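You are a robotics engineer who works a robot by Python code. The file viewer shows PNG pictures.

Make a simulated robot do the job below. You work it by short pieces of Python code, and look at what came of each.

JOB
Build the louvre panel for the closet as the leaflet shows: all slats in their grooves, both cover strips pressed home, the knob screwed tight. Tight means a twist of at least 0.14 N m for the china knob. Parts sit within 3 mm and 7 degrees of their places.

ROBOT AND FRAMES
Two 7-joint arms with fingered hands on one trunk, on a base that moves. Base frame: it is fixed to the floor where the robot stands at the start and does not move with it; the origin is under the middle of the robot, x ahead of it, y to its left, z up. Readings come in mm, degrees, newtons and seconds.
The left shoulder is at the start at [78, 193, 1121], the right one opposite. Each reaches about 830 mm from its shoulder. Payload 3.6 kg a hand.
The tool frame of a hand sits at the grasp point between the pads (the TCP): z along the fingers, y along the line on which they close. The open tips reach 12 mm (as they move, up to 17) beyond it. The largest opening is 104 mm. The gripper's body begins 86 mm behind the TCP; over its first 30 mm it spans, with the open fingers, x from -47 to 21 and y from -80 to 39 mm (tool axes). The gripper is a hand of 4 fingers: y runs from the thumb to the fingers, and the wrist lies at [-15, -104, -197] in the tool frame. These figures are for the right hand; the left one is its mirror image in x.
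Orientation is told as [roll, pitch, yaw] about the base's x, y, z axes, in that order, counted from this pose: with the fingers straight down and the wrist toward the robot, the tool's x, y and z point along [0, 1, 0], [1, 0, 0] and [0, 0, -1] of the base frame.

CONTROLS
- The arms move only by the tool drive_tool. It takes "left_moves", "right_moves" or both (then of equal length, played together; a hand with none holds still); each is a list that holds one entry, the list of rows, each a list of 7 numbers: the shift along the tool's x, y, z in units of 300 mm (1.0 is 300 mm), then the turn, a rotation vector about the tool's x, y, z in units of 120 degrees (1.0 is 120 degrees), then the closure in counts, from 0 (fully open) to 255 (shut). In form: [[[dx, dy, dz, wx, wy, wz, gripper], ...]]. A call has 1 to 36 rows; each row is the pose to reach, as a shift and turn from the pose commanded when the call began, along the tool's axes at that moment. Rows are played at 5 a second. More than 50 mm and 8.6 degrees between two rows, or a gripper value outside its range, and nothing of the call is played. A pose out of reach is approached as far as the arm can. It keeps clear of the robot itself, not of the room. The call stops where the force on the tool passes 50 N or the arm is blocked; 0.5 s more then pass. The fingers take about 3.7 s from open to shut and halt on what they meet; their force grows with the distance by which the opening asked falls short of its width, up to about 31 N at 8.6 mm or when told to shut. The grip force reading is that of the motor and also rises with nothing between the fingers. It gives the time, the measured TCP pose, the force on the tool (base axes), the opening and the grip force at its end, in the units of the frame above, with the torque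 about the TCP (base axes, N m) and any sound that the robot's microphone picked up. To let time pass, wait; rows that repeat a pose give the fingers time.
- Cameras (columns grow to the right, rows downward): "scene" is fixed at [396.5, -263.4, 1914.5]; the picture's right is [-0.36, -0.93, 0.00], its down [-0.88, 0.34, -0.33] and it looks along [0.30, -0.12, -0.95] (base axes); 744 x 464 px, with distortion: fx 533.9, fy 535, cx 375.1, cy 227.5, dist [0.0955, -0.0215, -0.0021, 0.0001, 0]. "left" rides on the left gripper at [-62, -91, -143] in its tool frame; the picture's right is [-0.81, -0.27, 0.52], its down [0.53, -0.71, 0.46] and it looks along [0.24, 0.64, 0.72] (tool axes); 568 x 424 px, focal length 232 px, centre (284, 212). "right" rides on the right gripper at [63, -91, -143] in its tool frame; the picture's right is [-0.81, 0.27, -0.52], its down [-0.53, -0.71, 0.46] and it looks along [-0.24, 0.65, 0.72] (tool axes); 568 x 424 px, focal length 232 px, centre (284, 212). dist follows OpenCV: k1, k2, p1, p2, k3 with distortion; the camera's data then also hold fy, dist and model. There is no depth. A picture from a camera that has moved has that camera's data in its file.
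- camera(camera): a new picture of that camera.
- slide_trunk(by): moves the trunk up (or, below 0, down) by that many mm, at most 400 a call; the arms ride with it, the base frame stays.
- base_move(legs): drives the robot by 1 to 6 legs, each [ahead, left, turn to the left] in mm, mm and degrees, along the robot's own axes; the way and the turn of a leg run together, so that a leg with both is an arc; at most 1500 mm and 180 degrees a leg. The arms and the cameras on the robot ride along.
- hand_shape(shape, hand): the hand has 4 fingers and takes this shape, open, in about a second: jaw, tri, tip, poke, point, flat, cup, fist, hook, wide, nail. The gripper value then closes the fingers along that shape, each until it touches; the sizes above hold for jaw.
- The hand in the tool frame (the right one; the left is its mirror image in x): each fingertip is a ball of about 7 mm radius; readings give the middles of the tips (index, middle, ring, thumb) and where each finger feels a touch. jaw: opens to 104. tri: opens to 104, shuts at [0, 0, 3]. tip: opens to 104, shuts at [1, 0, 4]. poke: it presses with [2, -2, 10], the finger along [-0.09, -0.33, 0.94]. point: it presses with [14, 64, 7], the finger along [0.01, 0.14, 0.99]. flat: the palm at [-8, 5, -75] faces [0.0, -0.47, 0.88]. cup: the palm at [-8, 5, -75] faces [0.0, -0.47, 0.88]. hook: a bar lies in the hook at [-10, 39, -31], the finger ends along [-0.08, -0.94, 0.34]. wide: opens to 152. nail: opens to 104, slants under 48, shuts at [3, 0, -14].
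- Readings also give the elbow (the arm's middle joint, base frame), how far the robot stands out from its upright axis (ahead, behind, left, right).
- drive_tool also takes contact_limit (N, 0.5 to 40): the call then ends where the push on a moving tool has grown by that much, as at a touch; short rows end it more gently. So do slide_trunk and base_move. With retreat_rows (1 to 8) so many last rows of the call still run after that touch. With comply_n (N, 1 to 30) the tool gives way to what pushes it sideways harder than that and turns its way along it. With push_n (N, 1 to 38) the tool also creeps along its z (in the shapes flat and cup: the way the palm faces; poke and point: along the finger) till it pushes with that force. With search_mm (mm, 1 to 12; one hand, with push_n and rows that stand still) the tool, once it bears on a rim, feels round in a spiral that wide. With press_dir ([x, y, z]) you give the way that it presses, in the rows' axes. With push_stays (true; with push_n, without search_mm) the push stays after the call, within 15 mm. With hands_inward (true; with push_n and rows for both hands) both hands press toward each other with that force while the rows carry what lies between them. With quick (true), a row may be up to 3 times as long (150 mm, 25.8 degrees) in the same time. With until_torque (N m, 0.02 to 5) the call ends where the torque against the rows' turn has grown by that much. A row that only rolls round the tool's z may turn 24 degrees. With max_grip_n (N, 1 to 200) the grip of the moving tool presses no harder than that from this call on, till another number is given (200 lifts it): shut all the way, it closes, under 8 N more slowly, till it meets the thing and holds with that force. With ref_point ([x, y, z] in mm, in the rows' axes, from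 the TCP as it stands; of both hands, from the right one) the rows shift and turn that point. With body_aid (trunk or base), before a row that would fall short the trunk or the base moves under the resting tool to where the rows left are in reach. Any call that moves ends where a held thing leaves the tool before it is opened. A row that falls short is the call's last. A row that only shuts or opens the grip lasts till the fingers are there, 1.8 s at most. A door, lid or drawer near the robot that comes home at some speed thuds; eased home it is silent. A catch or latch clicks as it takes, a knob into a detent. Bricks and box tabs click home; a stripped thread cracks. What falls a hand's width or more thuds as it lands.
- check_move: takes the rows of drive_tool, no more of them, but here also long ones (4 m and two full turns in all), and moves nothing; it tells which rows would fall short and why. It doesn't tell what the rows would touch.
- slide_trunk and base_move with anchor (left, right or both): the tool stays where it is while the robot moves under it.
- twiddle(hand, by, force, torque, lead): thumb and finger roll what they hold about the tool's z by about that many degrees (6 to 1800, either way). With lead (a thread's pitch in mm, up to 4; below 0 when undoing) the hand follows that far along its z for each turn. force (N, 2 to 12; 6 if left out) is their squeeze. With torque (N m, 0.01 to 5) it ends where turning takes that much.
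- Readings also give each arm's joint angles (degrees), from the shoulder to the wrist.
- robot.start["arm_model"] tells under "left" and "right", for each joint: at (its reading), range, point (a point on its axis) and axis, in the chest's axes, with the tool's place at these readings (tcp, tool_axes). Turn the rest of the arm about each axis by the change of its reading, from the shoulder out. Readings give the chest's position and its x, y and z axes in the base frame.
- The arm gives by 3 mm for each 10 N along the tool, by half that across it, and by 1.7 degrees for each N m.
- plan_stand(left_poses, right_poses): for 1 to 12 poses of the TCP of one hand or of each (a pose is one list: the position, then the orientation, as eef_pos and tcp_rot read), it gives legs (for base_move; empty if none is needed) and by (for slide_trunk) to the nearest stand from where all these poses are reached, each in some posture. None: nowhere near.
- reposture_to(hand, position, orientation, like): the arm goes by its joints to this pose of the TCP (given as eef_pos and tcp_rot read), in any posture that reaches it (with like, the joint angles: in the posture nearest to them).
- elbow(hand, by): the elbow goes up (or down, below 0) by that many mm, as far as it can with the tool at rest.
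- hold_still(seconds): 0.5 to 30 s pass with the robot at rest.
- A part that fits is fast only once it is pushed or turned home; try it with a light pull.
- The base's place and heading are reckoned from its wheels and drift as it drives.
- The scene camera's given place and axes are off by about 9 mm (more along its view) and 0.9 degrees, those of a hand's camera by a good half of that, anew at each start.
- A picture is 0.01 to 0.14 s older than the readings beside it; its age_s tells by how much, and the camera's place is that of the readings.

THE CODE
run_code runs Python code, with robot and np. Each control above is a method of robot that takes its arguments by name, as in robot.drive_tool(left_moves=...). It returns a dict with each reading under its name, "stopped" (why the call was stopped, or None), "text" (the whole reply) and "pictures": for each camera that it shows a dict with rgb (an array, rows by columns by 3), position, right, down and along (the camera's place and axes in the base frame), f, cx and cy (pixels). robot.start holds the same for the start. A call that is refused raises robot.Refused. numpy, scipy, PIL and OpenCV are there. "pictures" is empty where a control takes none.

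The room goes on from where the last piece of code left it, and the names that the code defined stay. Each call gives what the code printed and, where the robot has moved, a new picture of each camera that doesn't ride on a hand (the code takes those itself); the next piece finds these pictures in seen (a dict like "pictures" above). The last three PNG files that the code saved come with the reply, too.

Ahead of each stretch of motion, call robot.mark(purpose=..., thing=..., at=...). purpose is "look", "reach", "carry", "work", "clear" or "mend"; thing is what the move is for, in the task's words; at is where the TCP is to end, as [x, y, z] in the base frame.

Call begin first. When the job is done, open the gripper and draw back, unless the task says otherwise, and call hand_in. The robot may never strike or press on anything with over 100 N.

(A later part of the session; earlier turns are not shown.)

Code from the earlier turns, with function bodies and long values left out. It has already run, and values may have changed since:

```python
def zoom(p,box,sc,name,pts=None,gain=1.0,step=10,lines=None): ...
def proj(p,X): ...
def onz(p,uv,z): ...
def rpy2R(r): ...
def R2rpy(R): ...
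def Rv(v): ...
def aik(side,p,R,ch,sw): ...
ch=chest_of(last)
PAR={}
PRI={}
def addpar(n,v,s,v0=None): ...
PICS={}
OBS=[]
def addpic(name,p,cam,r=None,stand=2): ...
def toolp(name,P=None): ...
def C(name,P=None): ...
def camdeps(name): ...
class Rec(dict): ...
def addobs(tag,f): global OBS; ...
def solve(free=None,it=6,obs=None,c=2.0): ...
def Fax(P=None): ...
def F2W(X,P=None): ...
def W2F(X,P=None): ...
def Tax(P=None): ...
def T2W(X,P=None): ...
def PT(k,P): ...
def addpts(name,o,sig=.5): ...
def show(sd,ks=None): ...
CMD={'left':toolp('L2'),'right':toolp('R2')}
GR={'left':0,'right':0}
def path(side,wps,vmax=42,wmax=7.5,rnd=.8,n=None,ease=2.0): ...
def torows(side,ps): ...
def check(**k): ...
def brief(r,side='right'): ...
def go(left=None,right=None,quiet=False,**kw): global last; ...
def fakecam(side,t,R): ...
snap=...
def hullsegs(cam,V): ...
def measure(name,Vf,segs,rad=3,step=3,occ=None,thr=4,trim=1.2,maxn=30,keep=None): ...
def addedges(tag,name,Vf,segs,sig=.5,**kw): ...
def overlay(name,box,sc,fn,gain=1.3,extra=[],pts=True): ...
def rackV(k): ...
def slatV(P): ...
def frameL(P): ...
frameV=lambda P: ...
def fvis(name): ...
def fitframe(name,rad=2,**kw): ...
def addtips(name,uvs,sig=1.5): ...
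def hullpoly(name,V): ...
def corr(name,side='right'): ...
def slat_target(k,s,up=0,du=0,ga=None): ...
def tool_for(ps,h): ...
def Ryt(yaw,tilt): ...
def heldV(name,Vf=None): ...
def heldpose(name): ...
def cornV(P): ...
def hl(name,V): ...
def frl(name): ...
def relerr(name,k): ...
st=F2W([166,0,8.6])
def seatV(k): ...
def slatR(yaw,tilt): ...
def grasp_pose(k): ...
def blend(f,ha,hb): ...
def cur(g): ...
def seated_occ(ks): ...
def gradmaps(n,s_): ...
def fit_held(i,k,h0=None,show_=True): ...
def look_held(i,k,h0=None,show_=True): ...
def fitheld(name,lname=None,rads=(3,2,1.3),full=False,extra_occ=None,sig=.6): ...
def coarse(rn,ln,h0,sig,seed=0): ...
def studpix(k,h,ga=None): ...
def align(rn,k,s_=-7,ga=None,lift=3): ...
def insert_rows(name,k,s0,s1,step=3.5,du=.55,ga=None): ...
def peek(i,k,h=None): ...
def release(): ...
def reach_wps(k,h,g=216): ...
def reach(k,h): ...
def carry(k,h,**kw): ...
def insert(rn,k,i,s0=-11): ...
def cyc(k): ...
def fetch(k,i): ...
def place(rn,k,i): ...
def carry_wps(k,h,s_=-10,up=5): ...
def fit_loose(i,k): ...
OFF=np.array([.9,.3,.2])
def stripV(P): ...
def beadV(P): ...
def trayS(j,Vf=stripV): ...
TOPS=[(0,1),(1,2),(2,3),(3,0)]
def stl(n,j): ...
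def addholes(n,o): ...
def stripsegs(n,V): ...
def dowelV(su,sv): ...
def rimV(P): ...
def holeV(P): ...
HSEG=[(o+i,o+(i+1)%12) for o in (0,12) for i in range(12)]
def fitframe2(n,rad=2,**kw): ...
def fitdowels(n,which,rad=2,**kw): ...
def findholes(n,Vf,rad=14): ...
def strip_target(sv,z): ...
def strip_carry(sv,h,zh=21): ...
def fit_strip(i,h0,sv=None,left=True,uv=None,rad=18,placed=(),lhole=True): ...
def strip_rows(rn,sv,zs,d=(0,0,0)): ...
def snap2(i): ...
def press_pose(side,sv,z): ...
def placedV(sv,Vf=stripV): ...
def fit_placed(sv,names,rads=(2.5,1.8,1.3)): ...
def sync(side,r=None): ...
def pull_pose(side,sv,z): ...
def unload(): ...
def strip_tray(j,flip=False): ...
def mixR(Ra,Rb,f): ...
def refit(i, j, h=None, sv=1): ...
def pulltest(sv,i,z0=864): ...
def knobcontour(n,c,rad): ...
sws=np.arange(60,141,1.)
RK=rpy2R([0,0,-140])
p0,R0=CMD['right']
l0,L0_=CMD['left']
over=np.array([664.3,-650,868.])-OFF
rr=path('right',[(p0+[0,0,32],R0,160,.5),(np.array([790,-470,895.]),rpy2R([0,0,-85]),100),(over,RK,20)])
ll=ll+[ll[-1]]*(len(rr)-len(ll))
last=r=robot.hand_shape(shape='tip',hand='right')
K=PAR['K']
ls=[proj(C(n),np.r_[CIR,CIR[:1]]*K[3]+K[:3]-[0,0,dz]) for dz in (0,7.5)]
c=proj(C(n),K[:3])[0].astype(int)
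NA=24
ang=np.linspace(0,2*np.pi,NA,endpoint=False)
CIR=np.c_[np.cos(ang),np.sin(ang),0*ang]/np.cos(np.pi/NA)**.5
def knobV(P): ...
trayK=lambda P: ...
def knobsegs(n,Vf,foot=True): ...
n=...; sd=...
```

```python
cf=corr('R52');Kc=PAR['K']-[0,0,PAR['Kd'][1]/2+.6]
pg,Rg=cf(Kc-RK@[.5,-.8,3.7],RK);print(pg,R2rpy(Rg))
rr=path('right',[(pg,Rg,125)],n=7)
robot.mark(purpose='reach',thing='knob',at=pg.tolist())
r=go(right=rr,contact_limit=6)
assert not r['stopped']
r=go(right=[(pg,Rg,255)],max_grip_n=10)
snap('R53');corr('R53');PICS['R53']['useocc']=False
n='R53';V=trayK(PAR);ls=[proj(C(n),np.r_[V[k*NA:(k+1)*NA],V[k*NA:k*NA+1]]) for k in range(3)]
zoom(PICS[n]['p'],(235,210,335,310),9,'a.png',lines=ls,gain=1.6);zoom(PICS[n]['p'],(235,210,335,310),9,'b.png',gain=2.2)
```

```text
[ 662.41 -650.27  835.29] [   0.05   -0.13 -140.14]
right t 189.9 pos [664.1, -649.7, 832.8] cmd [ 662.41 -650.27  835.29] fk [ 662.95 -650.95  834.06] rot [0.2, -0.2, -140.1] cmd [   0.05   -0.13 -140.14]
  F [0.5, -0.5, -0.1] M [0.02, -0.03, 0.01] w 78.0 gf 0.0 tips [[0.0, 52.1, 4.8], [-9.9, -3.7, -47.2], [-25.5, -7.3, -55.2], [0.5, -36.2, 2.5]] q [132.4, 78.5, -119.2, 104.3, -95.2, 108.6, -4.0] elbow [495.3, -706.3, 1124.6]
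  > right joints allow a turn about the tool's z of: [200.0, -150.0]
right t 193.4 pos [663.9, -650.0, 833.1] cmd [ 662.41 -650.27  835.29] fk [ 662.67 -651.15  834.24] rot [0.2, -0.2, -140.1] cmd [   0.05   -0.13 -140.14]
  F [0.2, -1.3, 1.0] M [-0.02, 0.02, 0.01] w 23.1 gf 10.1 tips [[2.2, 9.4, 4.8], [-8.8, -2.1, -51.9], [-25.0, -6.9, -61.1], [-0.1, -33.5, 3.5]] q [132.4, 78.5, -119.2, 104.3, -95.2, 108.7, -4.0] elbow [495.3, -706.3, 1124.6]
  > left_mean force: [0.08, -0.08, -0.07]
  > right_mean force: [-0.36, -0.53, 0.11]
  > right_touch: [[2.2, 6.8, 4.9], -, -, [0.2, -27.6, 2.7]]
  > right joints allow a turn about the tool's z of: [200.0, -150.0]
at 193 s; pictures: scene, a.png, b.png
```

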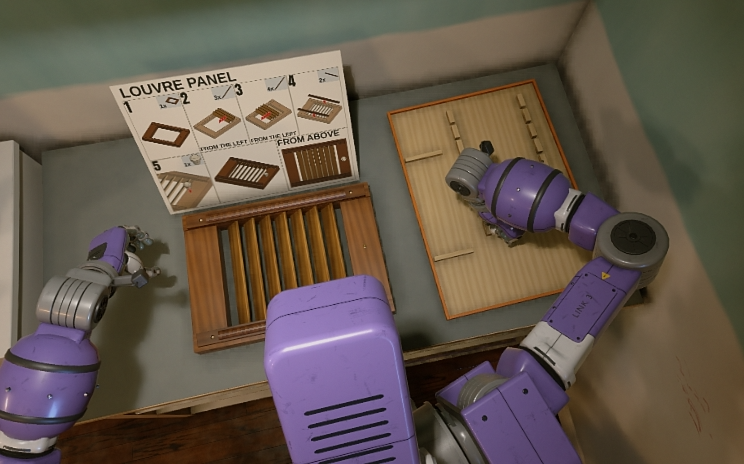

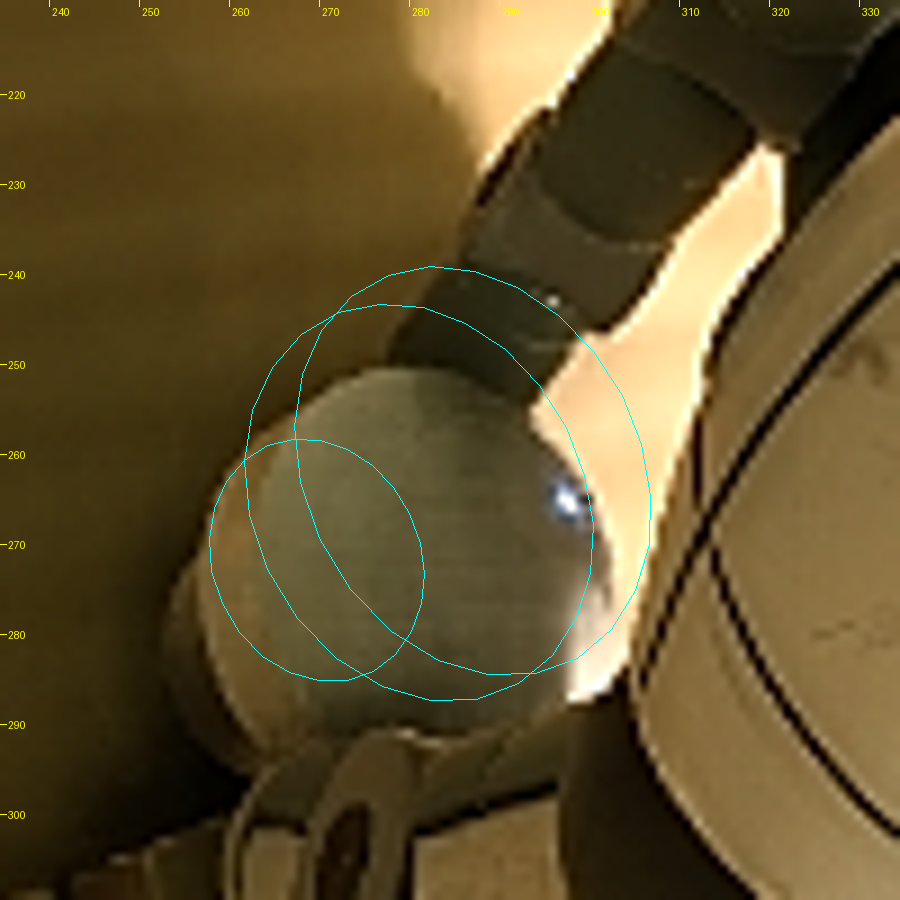

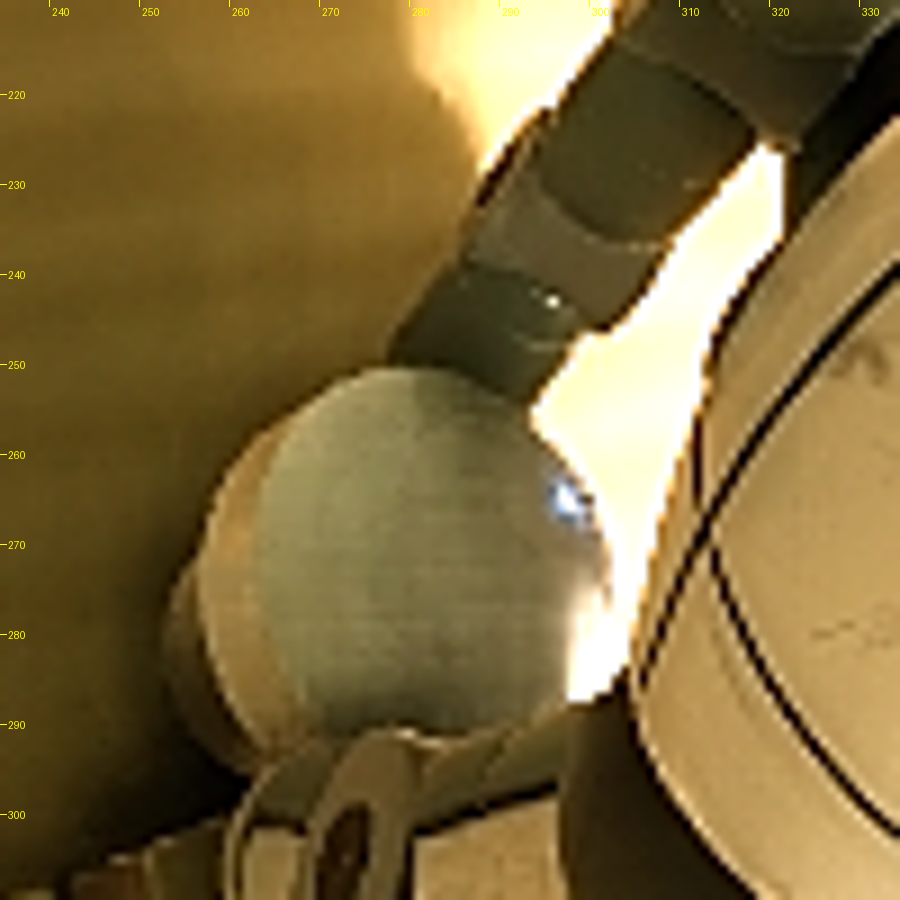

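```python
t52,R52=toolp('R52');c52=PICS['R52']['cmd'];c53=PICS['R53']['cmd']
PICS['R53']['t']=c53[0]+(t52-c52[0])-[0,0,.4];PICS['R53']['R']=R52@c52[1].T@c53[1]
print({k:PAR[k] for k in PAR if not k.startswith(('e_','h_'))})
zoom(PICS['R53']['p'],(0,0,568,424),2,'a.png',gain=1.4,step=20)
zoom(PICS['R53']['p'],(90,260,330,400),5,'b.png',gain=1.6)
zoom(PICS['R52']['p'],(90,260,330,400),5,'c.png',gain=1.6)
```

```text
{'m_left': array([ 0.52,  0.04, -0.65, -0.07,  0.02,  0.04]), 'm_right': array([-0.52, -1.29,  5.58,  0.35,  0.05, -0.09]), 'm_scene': array([  0.95, -11.68,   6.3 ,   0.3 ,  -0.15,   0.1 ]), 'odo': array([ 4.1 , -1.77, -0.24]), 'F': array([ 756.67, -199.32,  840.33,   -9.38]), 'Fd': array([199.87, 144.99, 110.82, 132.35,  38.94,   2.12]), 'G': array([14.65, 33.97,  9.11,  9.98, 39.3 ]), 'pin': array([160.01, 123.92,   6.19, 166.17,   3.51]), 'T': array([ 691.78, -715.34,  846.96,   -6.96,   39.87]), 'Sd': array([238.08,  40.19,   4.87]), 'tFL': array([1027.58, -530.18]), 'tNL': array([ 530.41, -469.37]), 'tNR': array([ 487.4 , -826.59]), 'h1F': array([ 933.82, -549.9 ]), 'h2F': array([ 927.8, -596.8]), 'h1N': array([ 616.25, -511.28]), 'h2N': array([ 610.35, -558.01]), 's1FL': array([ 963.87, -541.55]), 's1FR': array([ 961.  , -565.84]), 's2FL': array([ 958.25, -588.27]), 's2FR': array([ 956.33, -612.54]), 'zt': array([813.89, 825.83]), 'knob': array([ 663.3 , -649.68,  833.48]), 'sl0': array([ 0.17, -0.15, -0.08,  0.  ]), 'sl1': array([ 0.16, -0.05,  0.01,  0.09]), 'sl2': array([ 0.12,  0.05, -0.02, -0.08]), 'sl3': array([-0.01,  0.11, -0.05, -0.16]), 'sl4': array([-0.1 ,  0.16,  0.01, -0.21]), 'sl5': array([ 0.17,  0.14, -0.07, -0.19]), 'sl6': array([ 0.29, -0.27,  0.03,  0.67]), 'seat0': array([ 0. , -0.6, 23. ,  0. ,  0. ,  0. ]), 'seat1': array([ 0. , -0.6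, 23. ,  0. ,  0. ,  0. ]), 'seat2': array([ 0. , -0.6, 23. ,  0. ,  0. ,  0. ]), 'seat3': array([ 0. , -0.6, 23. ,  0. ,  0. ,  0. ]), 'seat4': array([ 0. , -0.6, 23. ,  0. ,  0. ,  0. ]), 'seat5': array([ 0. , -0.6, 23. ,  0. ,  0. ,  0. ]), 'seat6': array([ 0. , -0.6, 23. ,  0. ,  0. ,  0. ]), 'Cd': array([380.01,  25.8 ,   9.53, 159.99]), 'Cb': array([296.,  18.,   6.]), 'C1': array([ 774.96, -530.77,   -6.93]), 'C2': array([ 768.1 , -577.23,   -7.03]), 'Cz': array([825.19]), 'dw': array([159.97, 123.91,   2.92,   2.25,   7.55,   2.28]), 'rim': array([ 31.61,   5.56, 814.07]), 'hr': array([3.44]), 'cs1': array([-0.02, -0.55, -0.59,  4.58,  5.08]), 'cs-1': array([-0.29, -0.38, -0.03, -0.16,  0.79]), 'K': array([ 664.1 , -650.03,  836.08]), 'Kd': array([16.92,  8.59, 11.  , 27.5 ]), 'bk': array([ 696.71, -636.01,  822.01]), 'bk2': array([ 666.88, -621.3 ,  821.03])}
at 193 s; pictures: a.png, b.png, c.png
```

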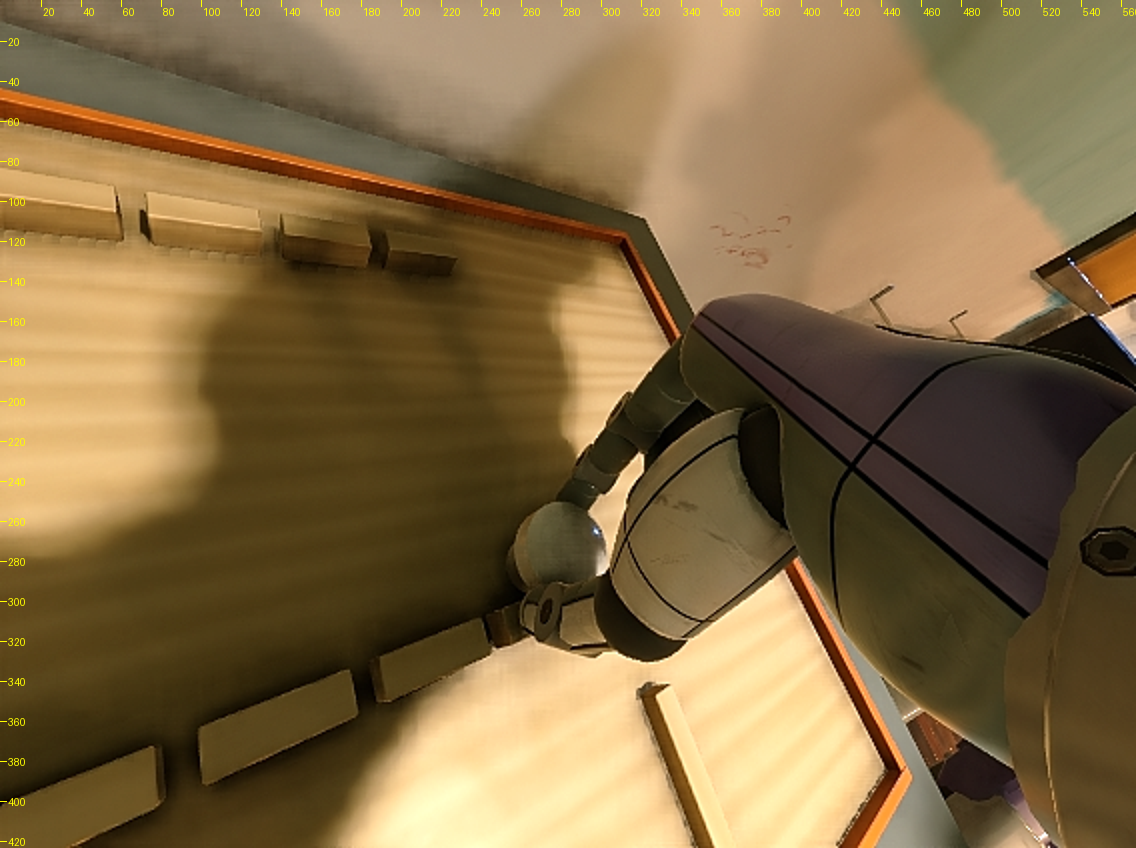

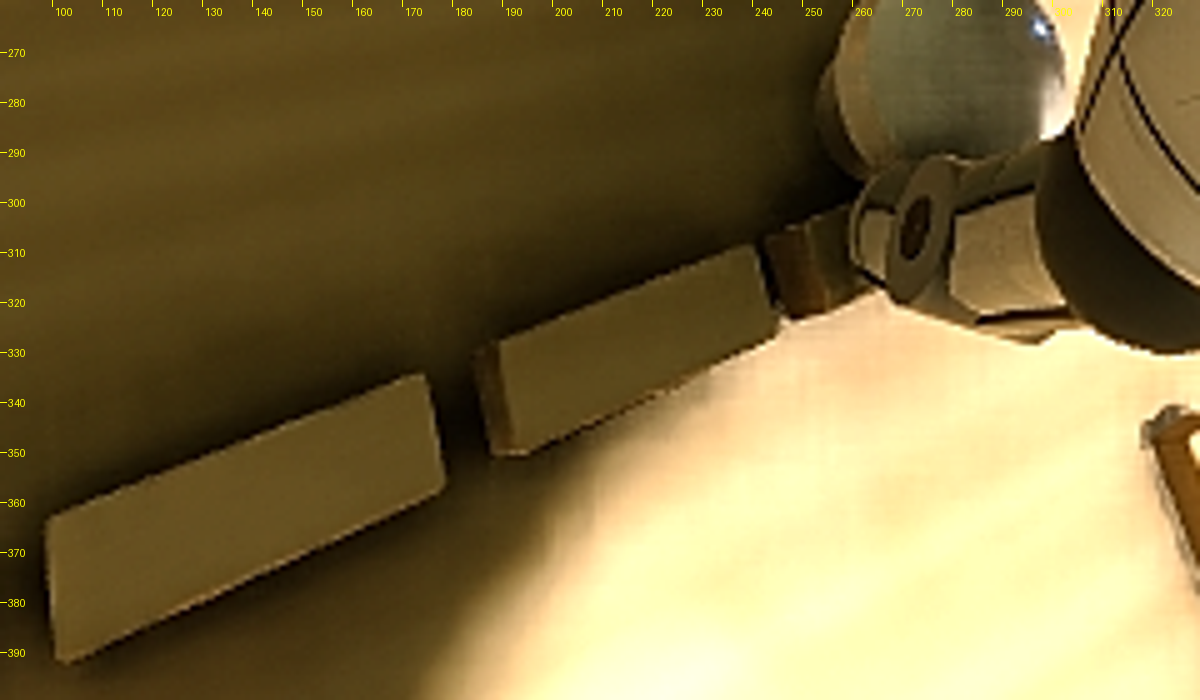

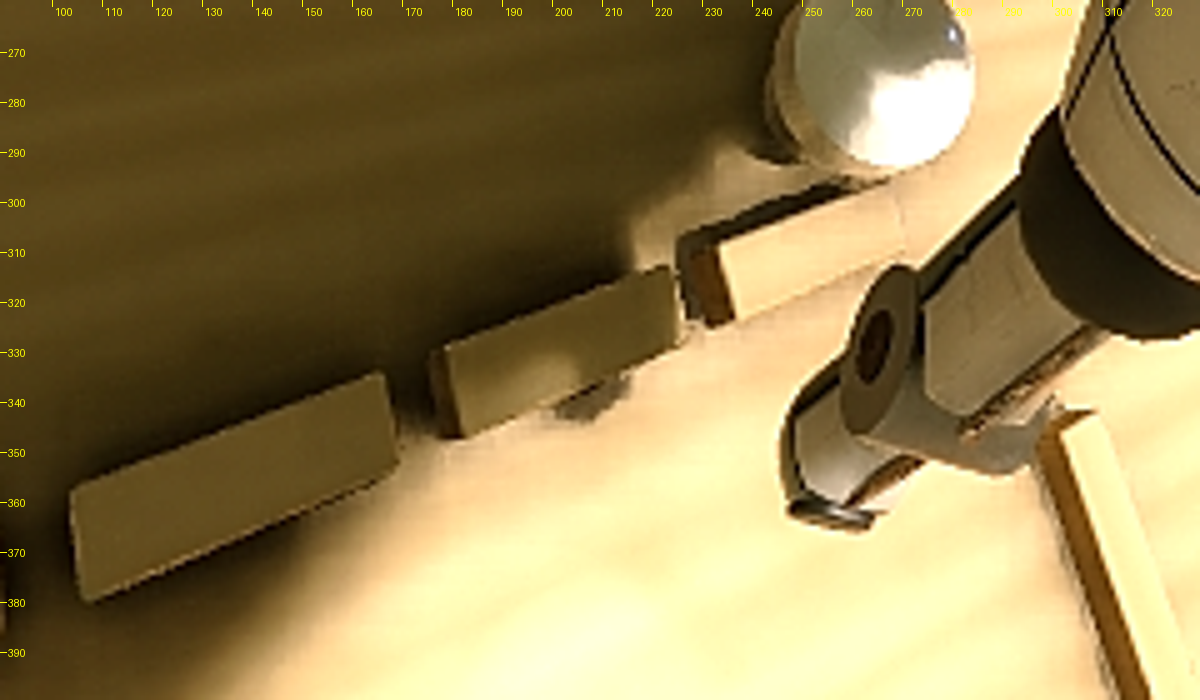

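```python
A=np.array([(103.7,358),(166,333.5),(106.3,380.2),(178.3,329),(223.3,312.3),(182,347.3),(233.3,308.7)]);B=np.array([(99,363.5),(174.6,333.8),(101.3,393),(189,328),(240,307.8),(193.2,350.8),(250.5,304)])
addobs('tie53',lambda P:(proj(C('R53',P),np.array([onz(C('R52',P),a,821.3) for a in A]).reshape(-1,3))-B).ravel()/.5)
sd=solve(['e_R53']);show(sd);print(toolp('R53')[0],OBS[-1]['f'](PAR))
FL=np.diag([1,-1,-1.])
def knobpose(n,P=None):
    P=P or PAR;t,R=toolp(n,P);h=P['k_'+n];Rk=R@Rv([h[3],h[4],0])@FL
    return t+R@h[:3]+Rk[:,2]*P['Kd'][1]/2,Rk      # centre of the rim's top; h is the rim's middle in the tool frame
def heldK(n):
    def f(P): c,Rk=knobpose(n,P);return knobV(P)@Rk.T+c
    return f
t,R=toolp('R53');hz=t[2]-(PAR['K'][2]-PAR['Kd'][1]/2);print(hz)
addpar('k_R53',[.8,-10,hz,0,0],[2,2,.3,.5,.5])
THO=[[(256,296),(270,289),(296,286),(304,280),(330,280),(330,340),(256,340)],[(277,249.5),(283,235),(305,235),(295,256)]]
PAR['Kd'][2:]=[11,27.5];PRI['Kd']=(np.array([17,8.5,11,28.]),np.array([1,2,2,1.5]))
for rd in (2.5,1.8,1.3):
    addedges('kh','R53',heldK('R53'),knobsegs('R53',heldK('R53')),rad=rd,trim=.1,sig=.6,thr=1.5,occ=THO,step=1.5)
    addedges('kn','R52',trayK,knobsegs('R52',trayK)+[s for s in [(2*NA+k,2*NA+(k+1)%NA) for k in (23,0,1)]],rad=rd,trim=.1,sig=.6,thr=1.5)
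    sd=solve(['k_R53','Kd'],it=5)
show(sd)
overlay('R53',(235,225,325,315),10,'a.png',gain=2.2)
print(PAR['pin'],st)
```

```text
e_R53 [-0.21 -1.73 -0.45 -0.    0.01 -0.02] +- [0.1  0.14 0.42 0.06 0.06 0.06]
[ 662.95 -651.89  834.03] [-0.83  0.91 -0.71 -0.84  0.9  -2.33 -0.73 -0.05 -0.37  1.31  0.47 -1.86  0.79  0.72]
2.2502507523612394
k_R53 [ -0.09 -11.47   2.24   0.12   0.57] +- [0.12 0.19 0.3  0.41 0.39]
Kd [16.92  8.79 10.69 27.87] +- [0.02 0.18 0.64 1.32]
[160.01 123.92   6.19 166.17   3.51] [ 729.02 -362.98  848.72]
at 193 s; pictures: a.png
```

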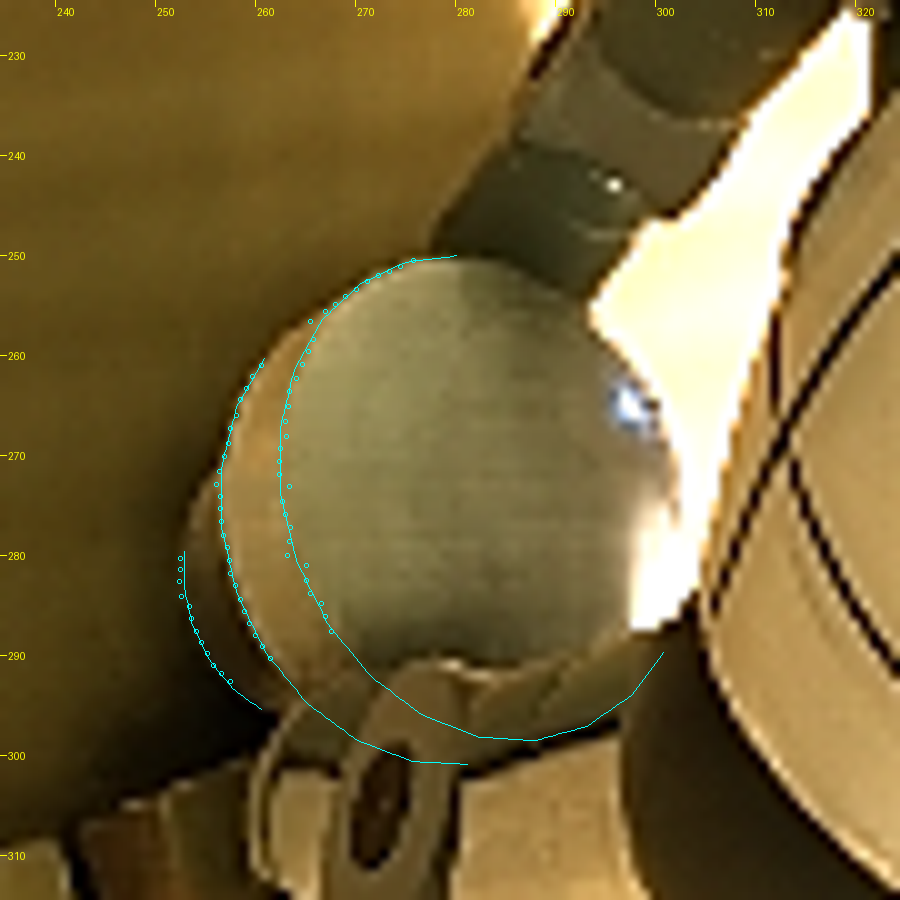

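```python
ST=F2W([166.15,0,8.6]);h=PAR['k_R53'];footz=h[2]-PAR['Kd'][1]/2+PAR['Kd'][3]
pS=ST+[0,0,18+footz]-RK@[h[0],h[1],0]-OFF
p0,R0=CMD['right']
rr=path('right',[(p0+[0,0,26],R0,255,.35),(np.array([695,-510,890.]),RK),(pS,RK)],vmax=38)
print([w[0].round().tolist() for w in rr]);t_=check(right=rr);print(t_)
assert t_.startswith('every row')
robot.mark(purpose='carry',thing='knob',at=pS.tolist())
r=go(right=rr)
snap('R54');corr('R54')
zoom(PICS['R54']['p'],(0,0,568,424),2,'b.png',gain=1.4,step=20)
zoom(PICS['R54']['p'],(215,230,315,330),9,'a.png',gain=1.8,pts=list(proj(C('R54'),np.array([ST,ST-[0,0,10.7]]))))
```

```text
[[662.0, -650.0, 838.0], [663.0, -649.0, 847.0], [665.0, -640.0, 859.0], [670.0, -616.0, 868.0], [678.0, -583.0, 875.0], [686.0, -548.0, 882.0], [694.0, -513.0, 887.0], [701.0, -477.0, 890.0], [707.0, -441.0, 891.0], [714.0, -405.0, 892.0], [718.0, -380.0, 892.0], [720.0, -371.0, 892.0]]
every row is in reach
right fingertips at the last pose, as now bent (base frame): [[715.0, -378.0, 887.0], [718.0, -361.0, 944.0], [711.0, -347.0, 952.0], [747.0, -349.0, 888.0]]
right t 196.3 pos [721.6, -370.2, 890.8] cmd [ 719.97 -370.99  892.45] fk [ 720.43 -371.6   887.25] rot [0.2, -0.2, -140.1] cmd [   0.    0. -140.]
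  F [-0.3, -0.1, 0.7] M [0.03, 0.01, -0.01] w 24.1 gf 9.9 tips [[2.2, 9.4, 4.8], [-8.7, -2.8, -57.7], [-25.5, -4.7, -65.8], [-0.1, -33.5, 3.5]] q [133.7, 33.9, -114.6, 92.2, -64.6, 106.3, 24.7] elbow [652.0, -524.6, 1168.7]
  > right_touch: [[2.3, 5.8, 3.9], -, -, [0.5, -27.9, 2.7]]
  > right joints allow a turn about the tool's z of: [150.0, -190.0]
at 196 s; pictures: scene, b.png, a.png
```

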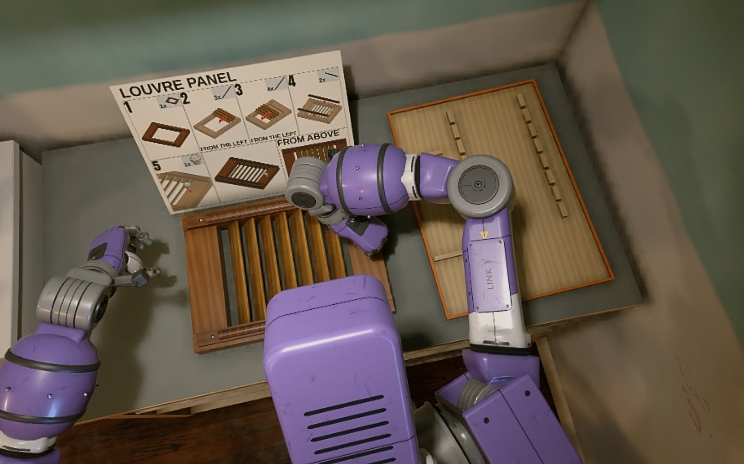

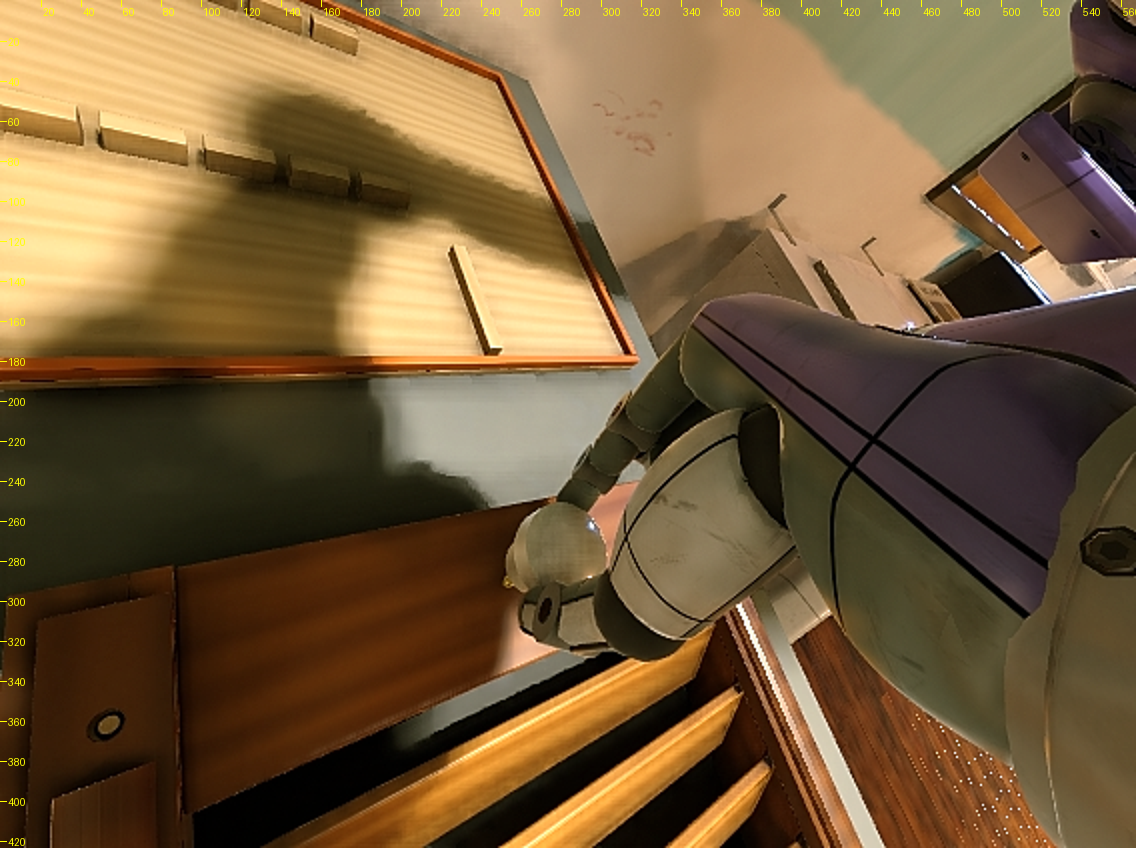

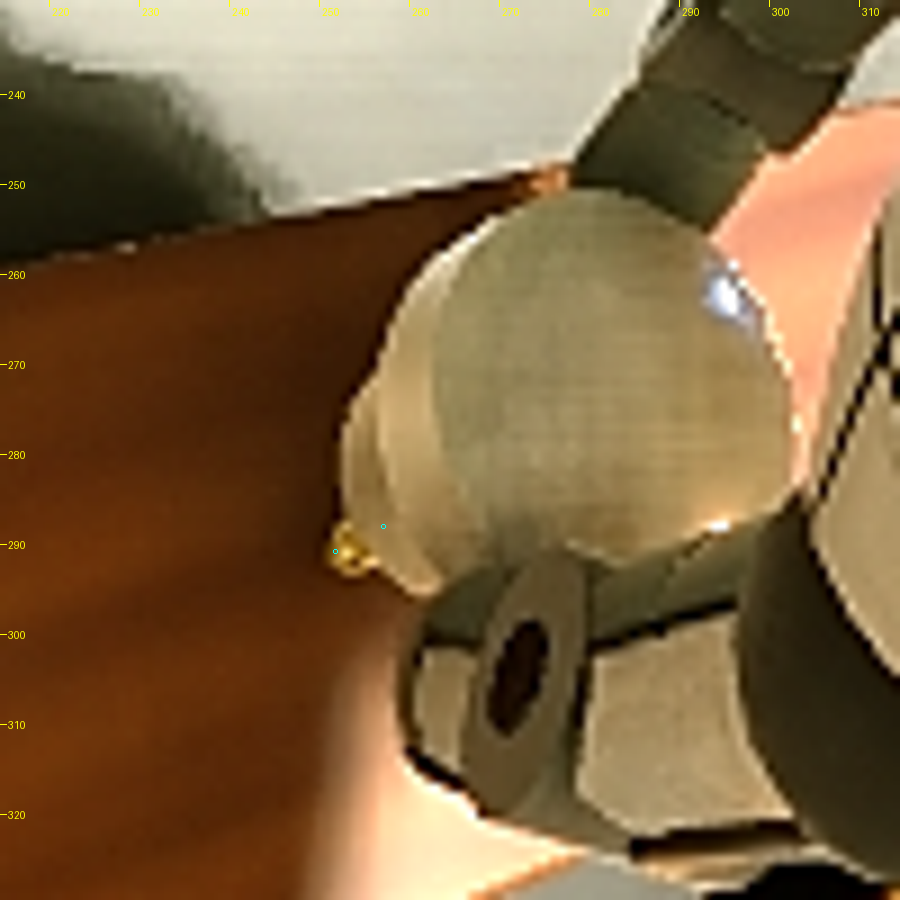

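```python
n='R54';PAR['cs1'][:]=0;PLACED=[1]
OBS[:]=[o for o in OBS if not o['tag'].startswith(('pl1','plh1'))]
print(last['chest position'],ch[0])
KO=[(248,262),(265,246),(300,246),(306,290),(256,300),(248,296)]
def fit_tool(n,rads=(3.5,2.5,1.8,1.3)):
    Vf=placedV(1)
    for rd in rads:
        bd=hullpoly(n,placedV(1,beadV)(PAR))
        addedges('pl1',n,Vf,TOPS,rad=rd,maxn=30,step=2,sig=.8)
        addedges('plh1',n,placedV(1,holeV),HSEG,rad=rd,trim=.05,sig=.8,thr=4)
        fitframe2(n,rd,sig=.7,occ=[KO,hullpoly(n,np.r_[placedV(-1)(PAR),placedV(-1,beadV)(PAR)][[i for i in range(len(np.r_[placedV(-1)(PAR),placedV(-1,beadV)(PAR)]))]])][:1]+[[(350,290),(568,290),(568,424),(350,424)],[(10,305),(88,292),(92,424),(10,424)]])
        sd=solve(['e_'+n],it=4)
    show(sd)
fit_tool(n);print(toolp(n)[0]-CMD['right'][0],R2rpy(toolp(n)[1]))
print('res',[(o['tag'],len(o['f'](PAR)),round(float(np.median(abs(o['f'](PAR)))),2)) for o in OBS if o['tag'].endswith('@'+n)])
def fit_knob(n,h0,sig=(1,1,.4,3,5),free=()):
    addpar('k_'+n,h0,sig);PICS[n]['useocc']=False
    for rd in (2,1.5,1.2):
        S=knobsegs(n,heldK(n));ft=[s for s in S if s[0]>=2*NA];ks=[s[0]-2*NA for s in ft];ex=[k for k in range(NA) if k not in ks and any((k+d)%NA in ks for d in (-1,1))]
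        addedges('kh',n,heldK(n),S+[(2*NA+k,2*NA+(k+1)%NA) for k in ex],rad=rd,trim=.1,sig=.6,thr=2.5,occ=THO+[[(248,287),(253,287),(256,293),(248,295)]],step=1.5)
        sd=solve(['k_'+n]+list(free),it=5)
    PICS[n]['useocc']=True;show(sd);c,Rk=knobpose(n);f=c-Rk[:,2]*PAR['Kd'][3]
    print('foot in frame',W2F(f)-[166.15,0,0],'rim top',W2F(c)-[166.15,0,0],'tilt',np.degrees(np.arccos(Rk[2,2])));return f,Rk
f,Rk=fit_knob(n,PAR['k_R53'].copy())
sl=[proj(C(n),np.r_[CIR,CIR[:1]]*2+ST-[0,0,z]) for z in (0,10.7)]
overlay(n,(235,235,315,315),11,'a.png',gain=1.8,extra=sl);overlay(n,(0,220,400,424),3,'b.png',gain=1.8)
```

```text
[305.3, -239.8, 1134.2] [ 304.6 -240.7 1130.9]
e_R54 [-0.03 -0.36 -0.92  0.02  0.01 -0.04] +- [0.1  0.13 0.34 0.06 0.06 0.05]
[ 1.08 -0.51 -2.42] [   0.15   -0.18 -140.19]
res [('pl1@R54', 44, 0.33), ('plh1@R54', 14, 0.79), ('fr@R54', 46, 0.35)]
k_R54 [  0.12 -11.74   2.26  -1.09   2.21] +- [0.14 0.24 0.39 0.89 0.41]
foot in frame [ 1.76  1.06 23.96] rim top [ 0.54  0.6  51.8 ] tilt 2.674579773712312
at 196 s; pictures: a.png, b.png
```

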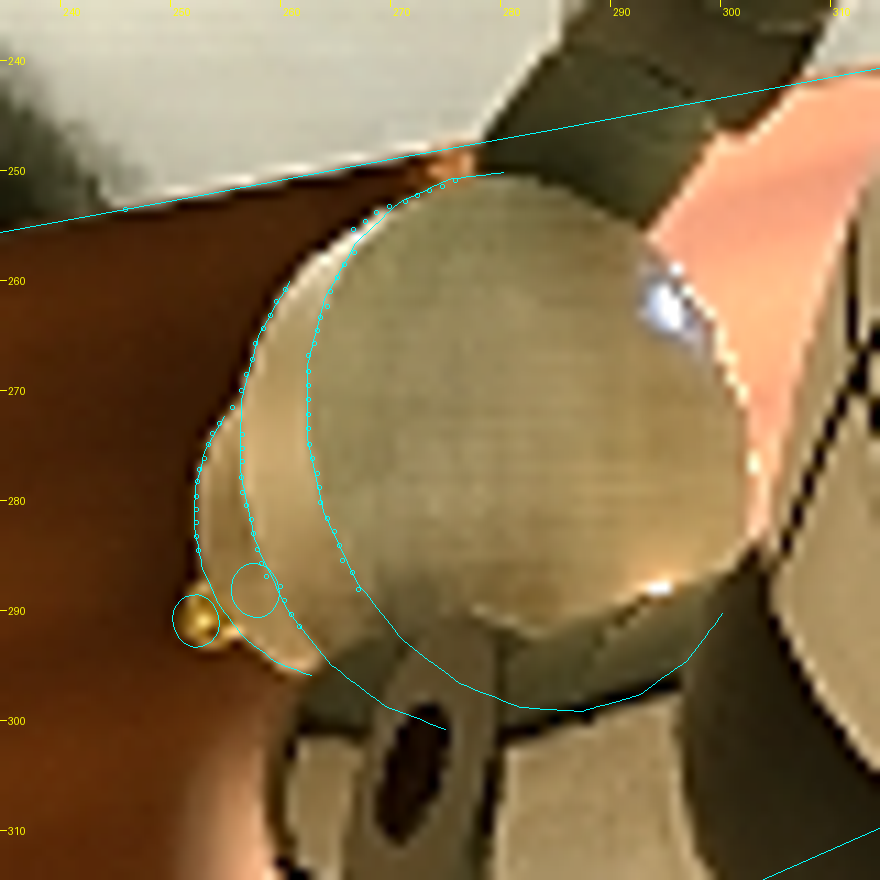

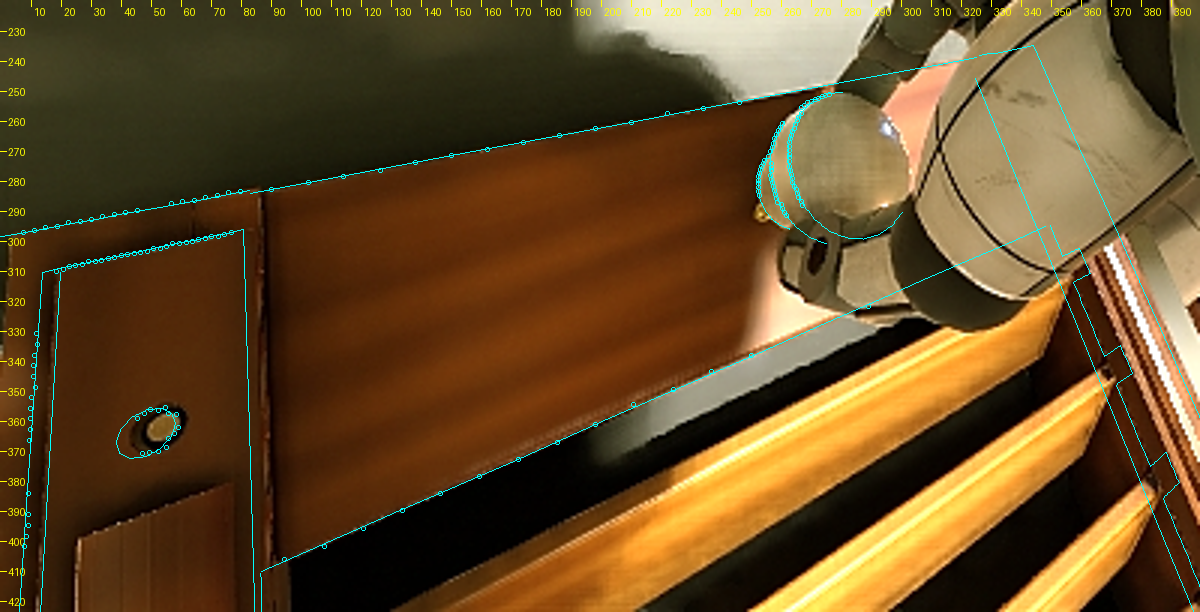

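```python
OBS[:]=[o for o in OBS if not (o['tag'].endswith('@'+n) and not o['tag'].startswith('kh'))]
HP=F2W([160,123.9,9.5])
addobs('tmp',lambda P:(proj(C(n,P),HP)[0]-[52.3,362.3])/.3);PAR['e_'+n][:]=0;solve(['e_'+n],obs=OBS[-1:],c=100);OBS.pop();print(PAR['e_'+n])
fit_tool(n,rads=(2,1.6,1.3));print(toolp(n)[0]-CMD['right'][0],R2rpy(toolp(n)[1]))
print('res',[(o['tag'],len(o['f'](PAR)),round(float(np.median(abs(o['f'](PAR)))),2)) for o in OBS if o['tag'].endswith('@'+n)])
f,Rk=fit_knob(n,PAR['k_R53'].copy())
sl=[proj(C(n),np.r_[CIR,CIR[:1]]*2+ST-[0,0,z]) for z in (0,10.7)]+[proj(C(n),np.r_[CIR,CIR[:1]]*2.25+F2W([160,123.9,7.5]))]
overlay(n,(235,270,285,310),20,'a.png',gain=1.8,extra=sl);overlay(n,(0,270,130,424),7,'b.png',gain=2.2,extra=sl);overlay(n,(290,280,440,424),7,'c.png',gain=2.2)
```

```text
[ 1.18 -0.43  0.19 -0.   -0.01 -0.01]
e_R54 [ 1.58 -0.62 -0.98  0.01  0.01 -0.04] +- [0.07 0.12 0.3  0.06 0.06 0.05]
[ 2.69 -0.77 -2.48] [   0.15   -0.18 -140.19]
res [('kh@R54', 69, 0.2), ('pl1@R54', 86, 0.31), ('plh1@R54', 24, 0.47), ('fr@R54', 48, 0.26)]
k_R54 [  0.12 -11.74   2.26  -1.09   2.21] +- [0.14 0.24 0.39 0.89 0.41]
foot in frame [ 1.75  2.69 23.9 ] rim top [ 0.53  2.23 51.74] tilt 2.681248231697813
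at 196 s; pictures: a.png, b.png, c.png
```

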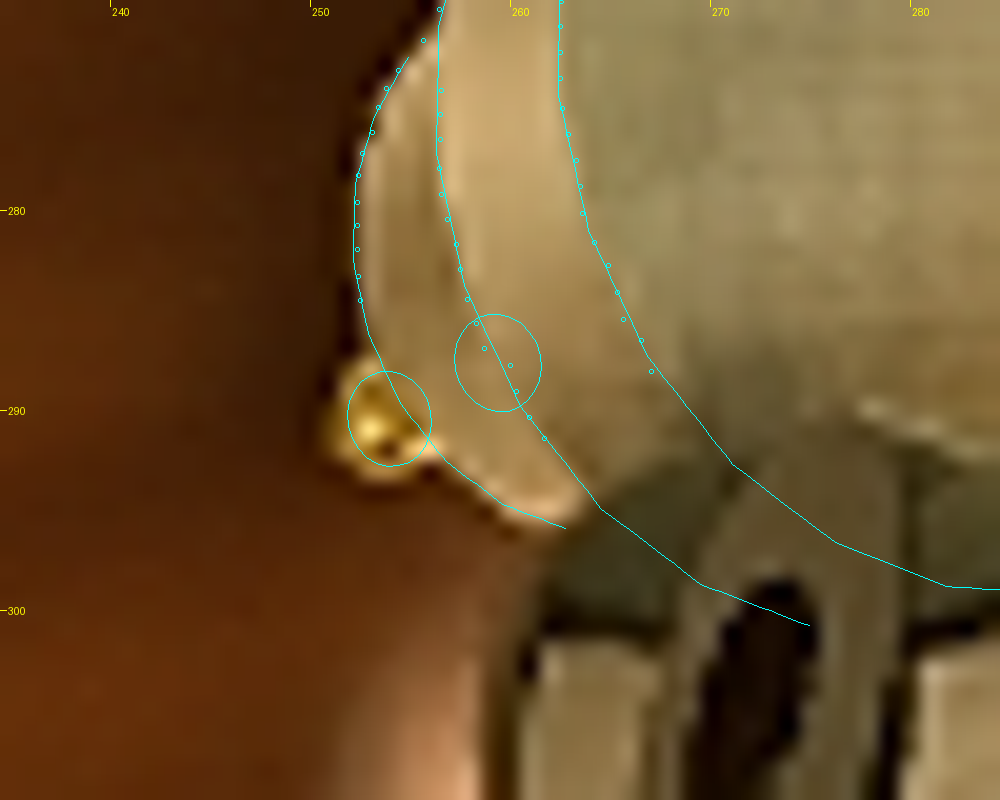

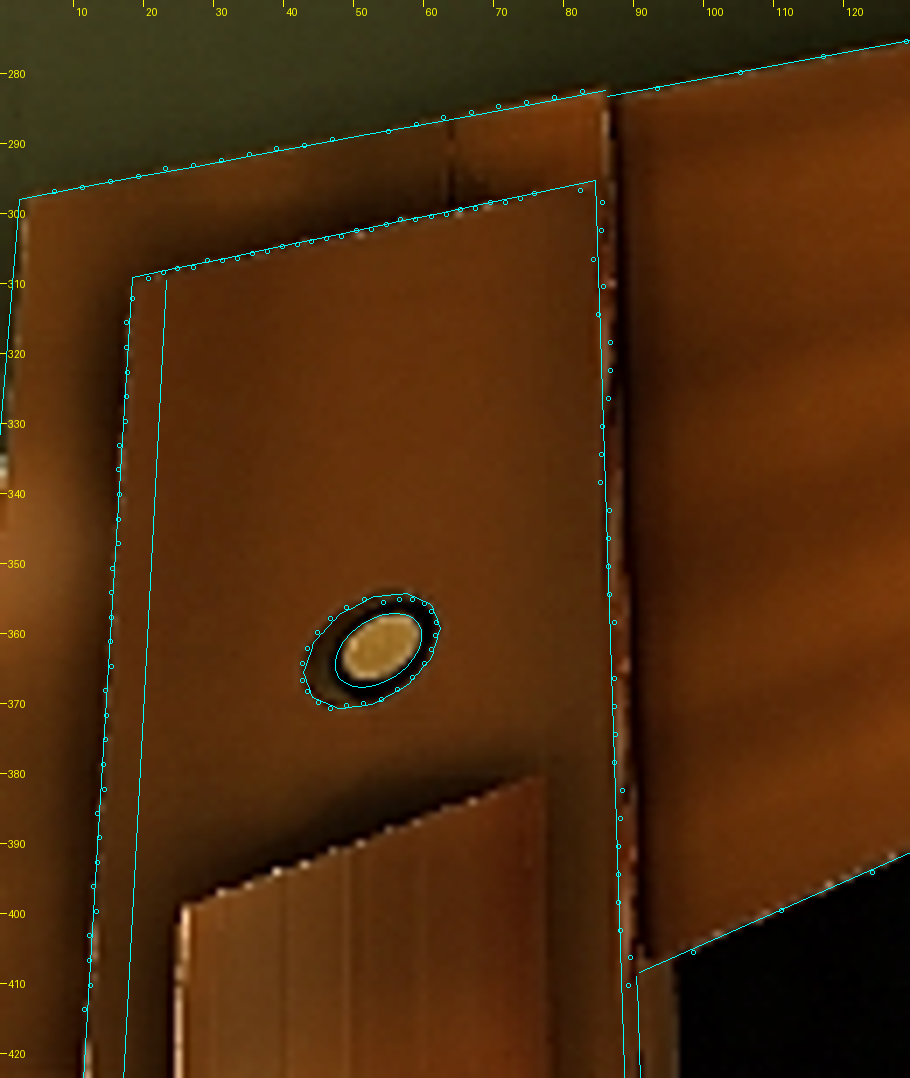

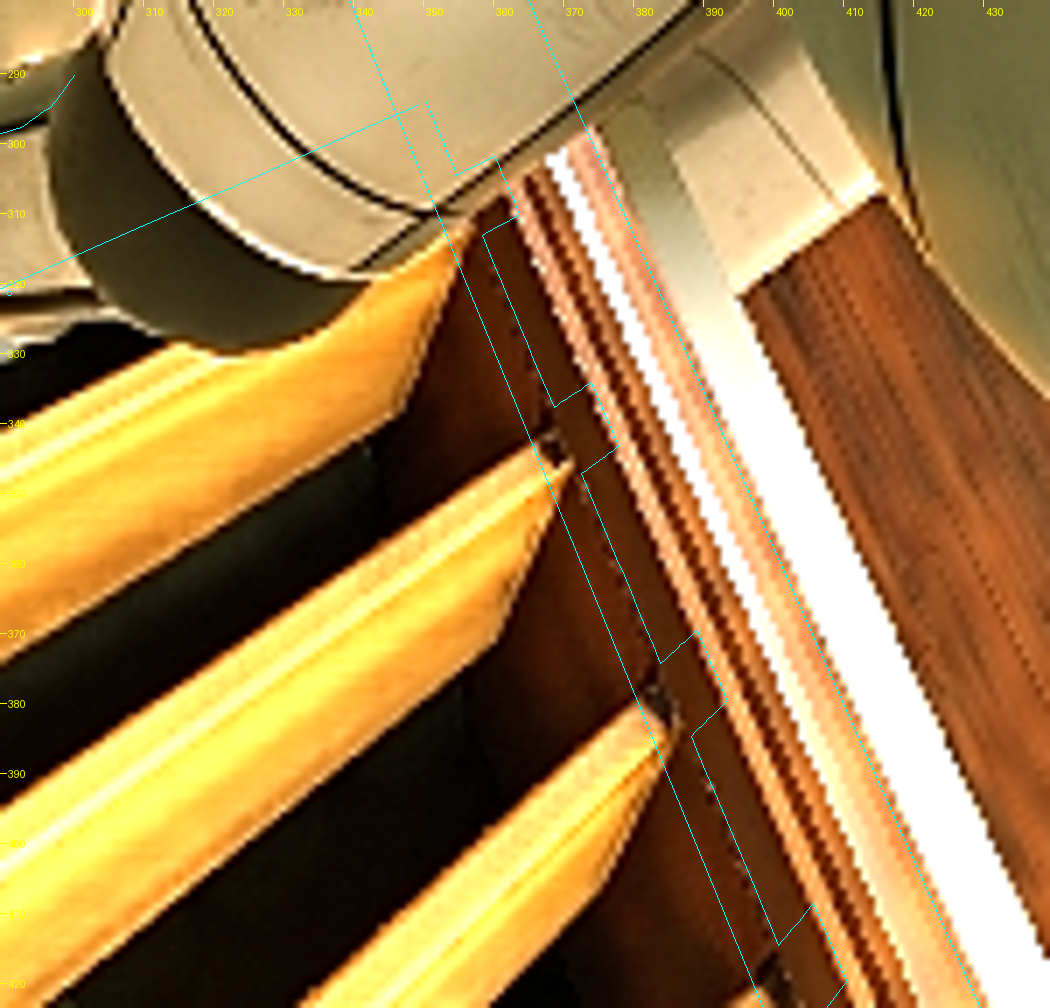

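```python
for nn,a,b in (('R53',(193.2,350.8),(188,350.7)),('R52',(182,347.3),(178.2,347.2)),('R4',(133.5,247.5),(132.5,254.3)),('R52',(236.3,323.7),(230.8,325.2)),('R53',(255,321.7),(247.5,323.5))):
    X=np.ravel(onz(C(nn),a,821.3));zs=np.arange(800,820,.1);d=np.linalg.norm(proj(C(nn),np.c_[np.tile(X[:2],(len(zs),1)),zs])-b,axis=1);print(nn,round(zs[d.argmin()],1),round(d.min(),2))
PRI['Kd']=(np.array([17,8.5,11,28.5]),np.array([1,2,2,1.0]))
def fit_knob(n,h0,sig=(1,1,.4,3,5),free=(),wide=2):
    addpar('k_'+n,h0,sig);PICS[n]['useocc']=False
    for rd in (2,1.5,1.2):
        S=knobsegs(n,heldK(n));ks=[s[0]-2*NA for s in S if s[0]>=2*NA];ex=[k for k in range(NA) if k not in ks and any((k+d)%NA in ks for d in (-1,1))]
        hd=proj(C(n),heldK(n)(PAR)[NA:2*NA])
        addedges('kh',n,heldK(n),[s for s in S if s[0]<2*NA],rad=rd,trim=.1,sig=.6,thr=2.5,occ=THO,step=1.5)
        addedges('kf',n,heldK(n),[(2*NA+k,2*NA+(k+1)%NA) for k in ks+ex],rad=rd,trim=.1,sig=.4,thr=2.5,occ=[hd,[(248,288.5),(253,288.5),(255,291),(248,295)]],step=1.2)
        sd=solve(['k_'+n]+list(free),it=5)
    PICS[n]['useocc']=True;show(sd);c,Rk=knobpose(n);f=c-Rk[:,2]*PAR['Kd'][3]
    print('foot in frame',W2F(f)-[166.15,0,0],'rim top',W2F(c)-[166.15,0,0],'tilt',np.degrees(np.arccos(Rk[2,2])));return f,Rk
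f,Rk=fit_knob(n,PAR['k_R53'].copy(),sig=(1,1,.4,1.5,2.5),free=['Kd','k_R53'])
sl=[proj(C(n),np.r_[CIR,CIR[:1]]*2.5+ST-[0,0,z]) for z in (10.7,)]
overlay(n,(240,260,290,305),20,'a.png',gain=1.8,extra=sl)
a=PICS['R53']['p']['rgb'].astype(float);b=PICS['R54']['p']['rgb'].astype(float)
V=heldK('R54')(PAR);zoom(PICS['R53']['p'],(240,260,290,305),20,'b.png',gain=3.5,lines=[proj(C('R54'),np.r_[V[k*NA:(k+1)*NA],V[k*NA:k*NA+1]]) for k in range(3)])
```

```text
R53 808.7 0.71
R52 808.7 0.77
R4 808.9 0.03
R52 809.5 0.12
R53 809.4 0.26
k_R54 [  0.12 -11.79   2.26  -0.65   2.07] +- [0.14 0.21 0.38 0.41 0.37]
Kd [16.92  8.82 10.69 27.88] +- [0.02 0.15 0.29 0.62]
k_R53 [ -0.09 -11.47   2.24   0.12   0.56] +- [0.12 0.19 0.3  0.41 0.39]
foot in frame [ 1.55  2.8  23.9 ] rim top [ 0.53  2.25 51.75] tilt 2.378777658205363
at 196 s; pictures: a.png, b.png
```

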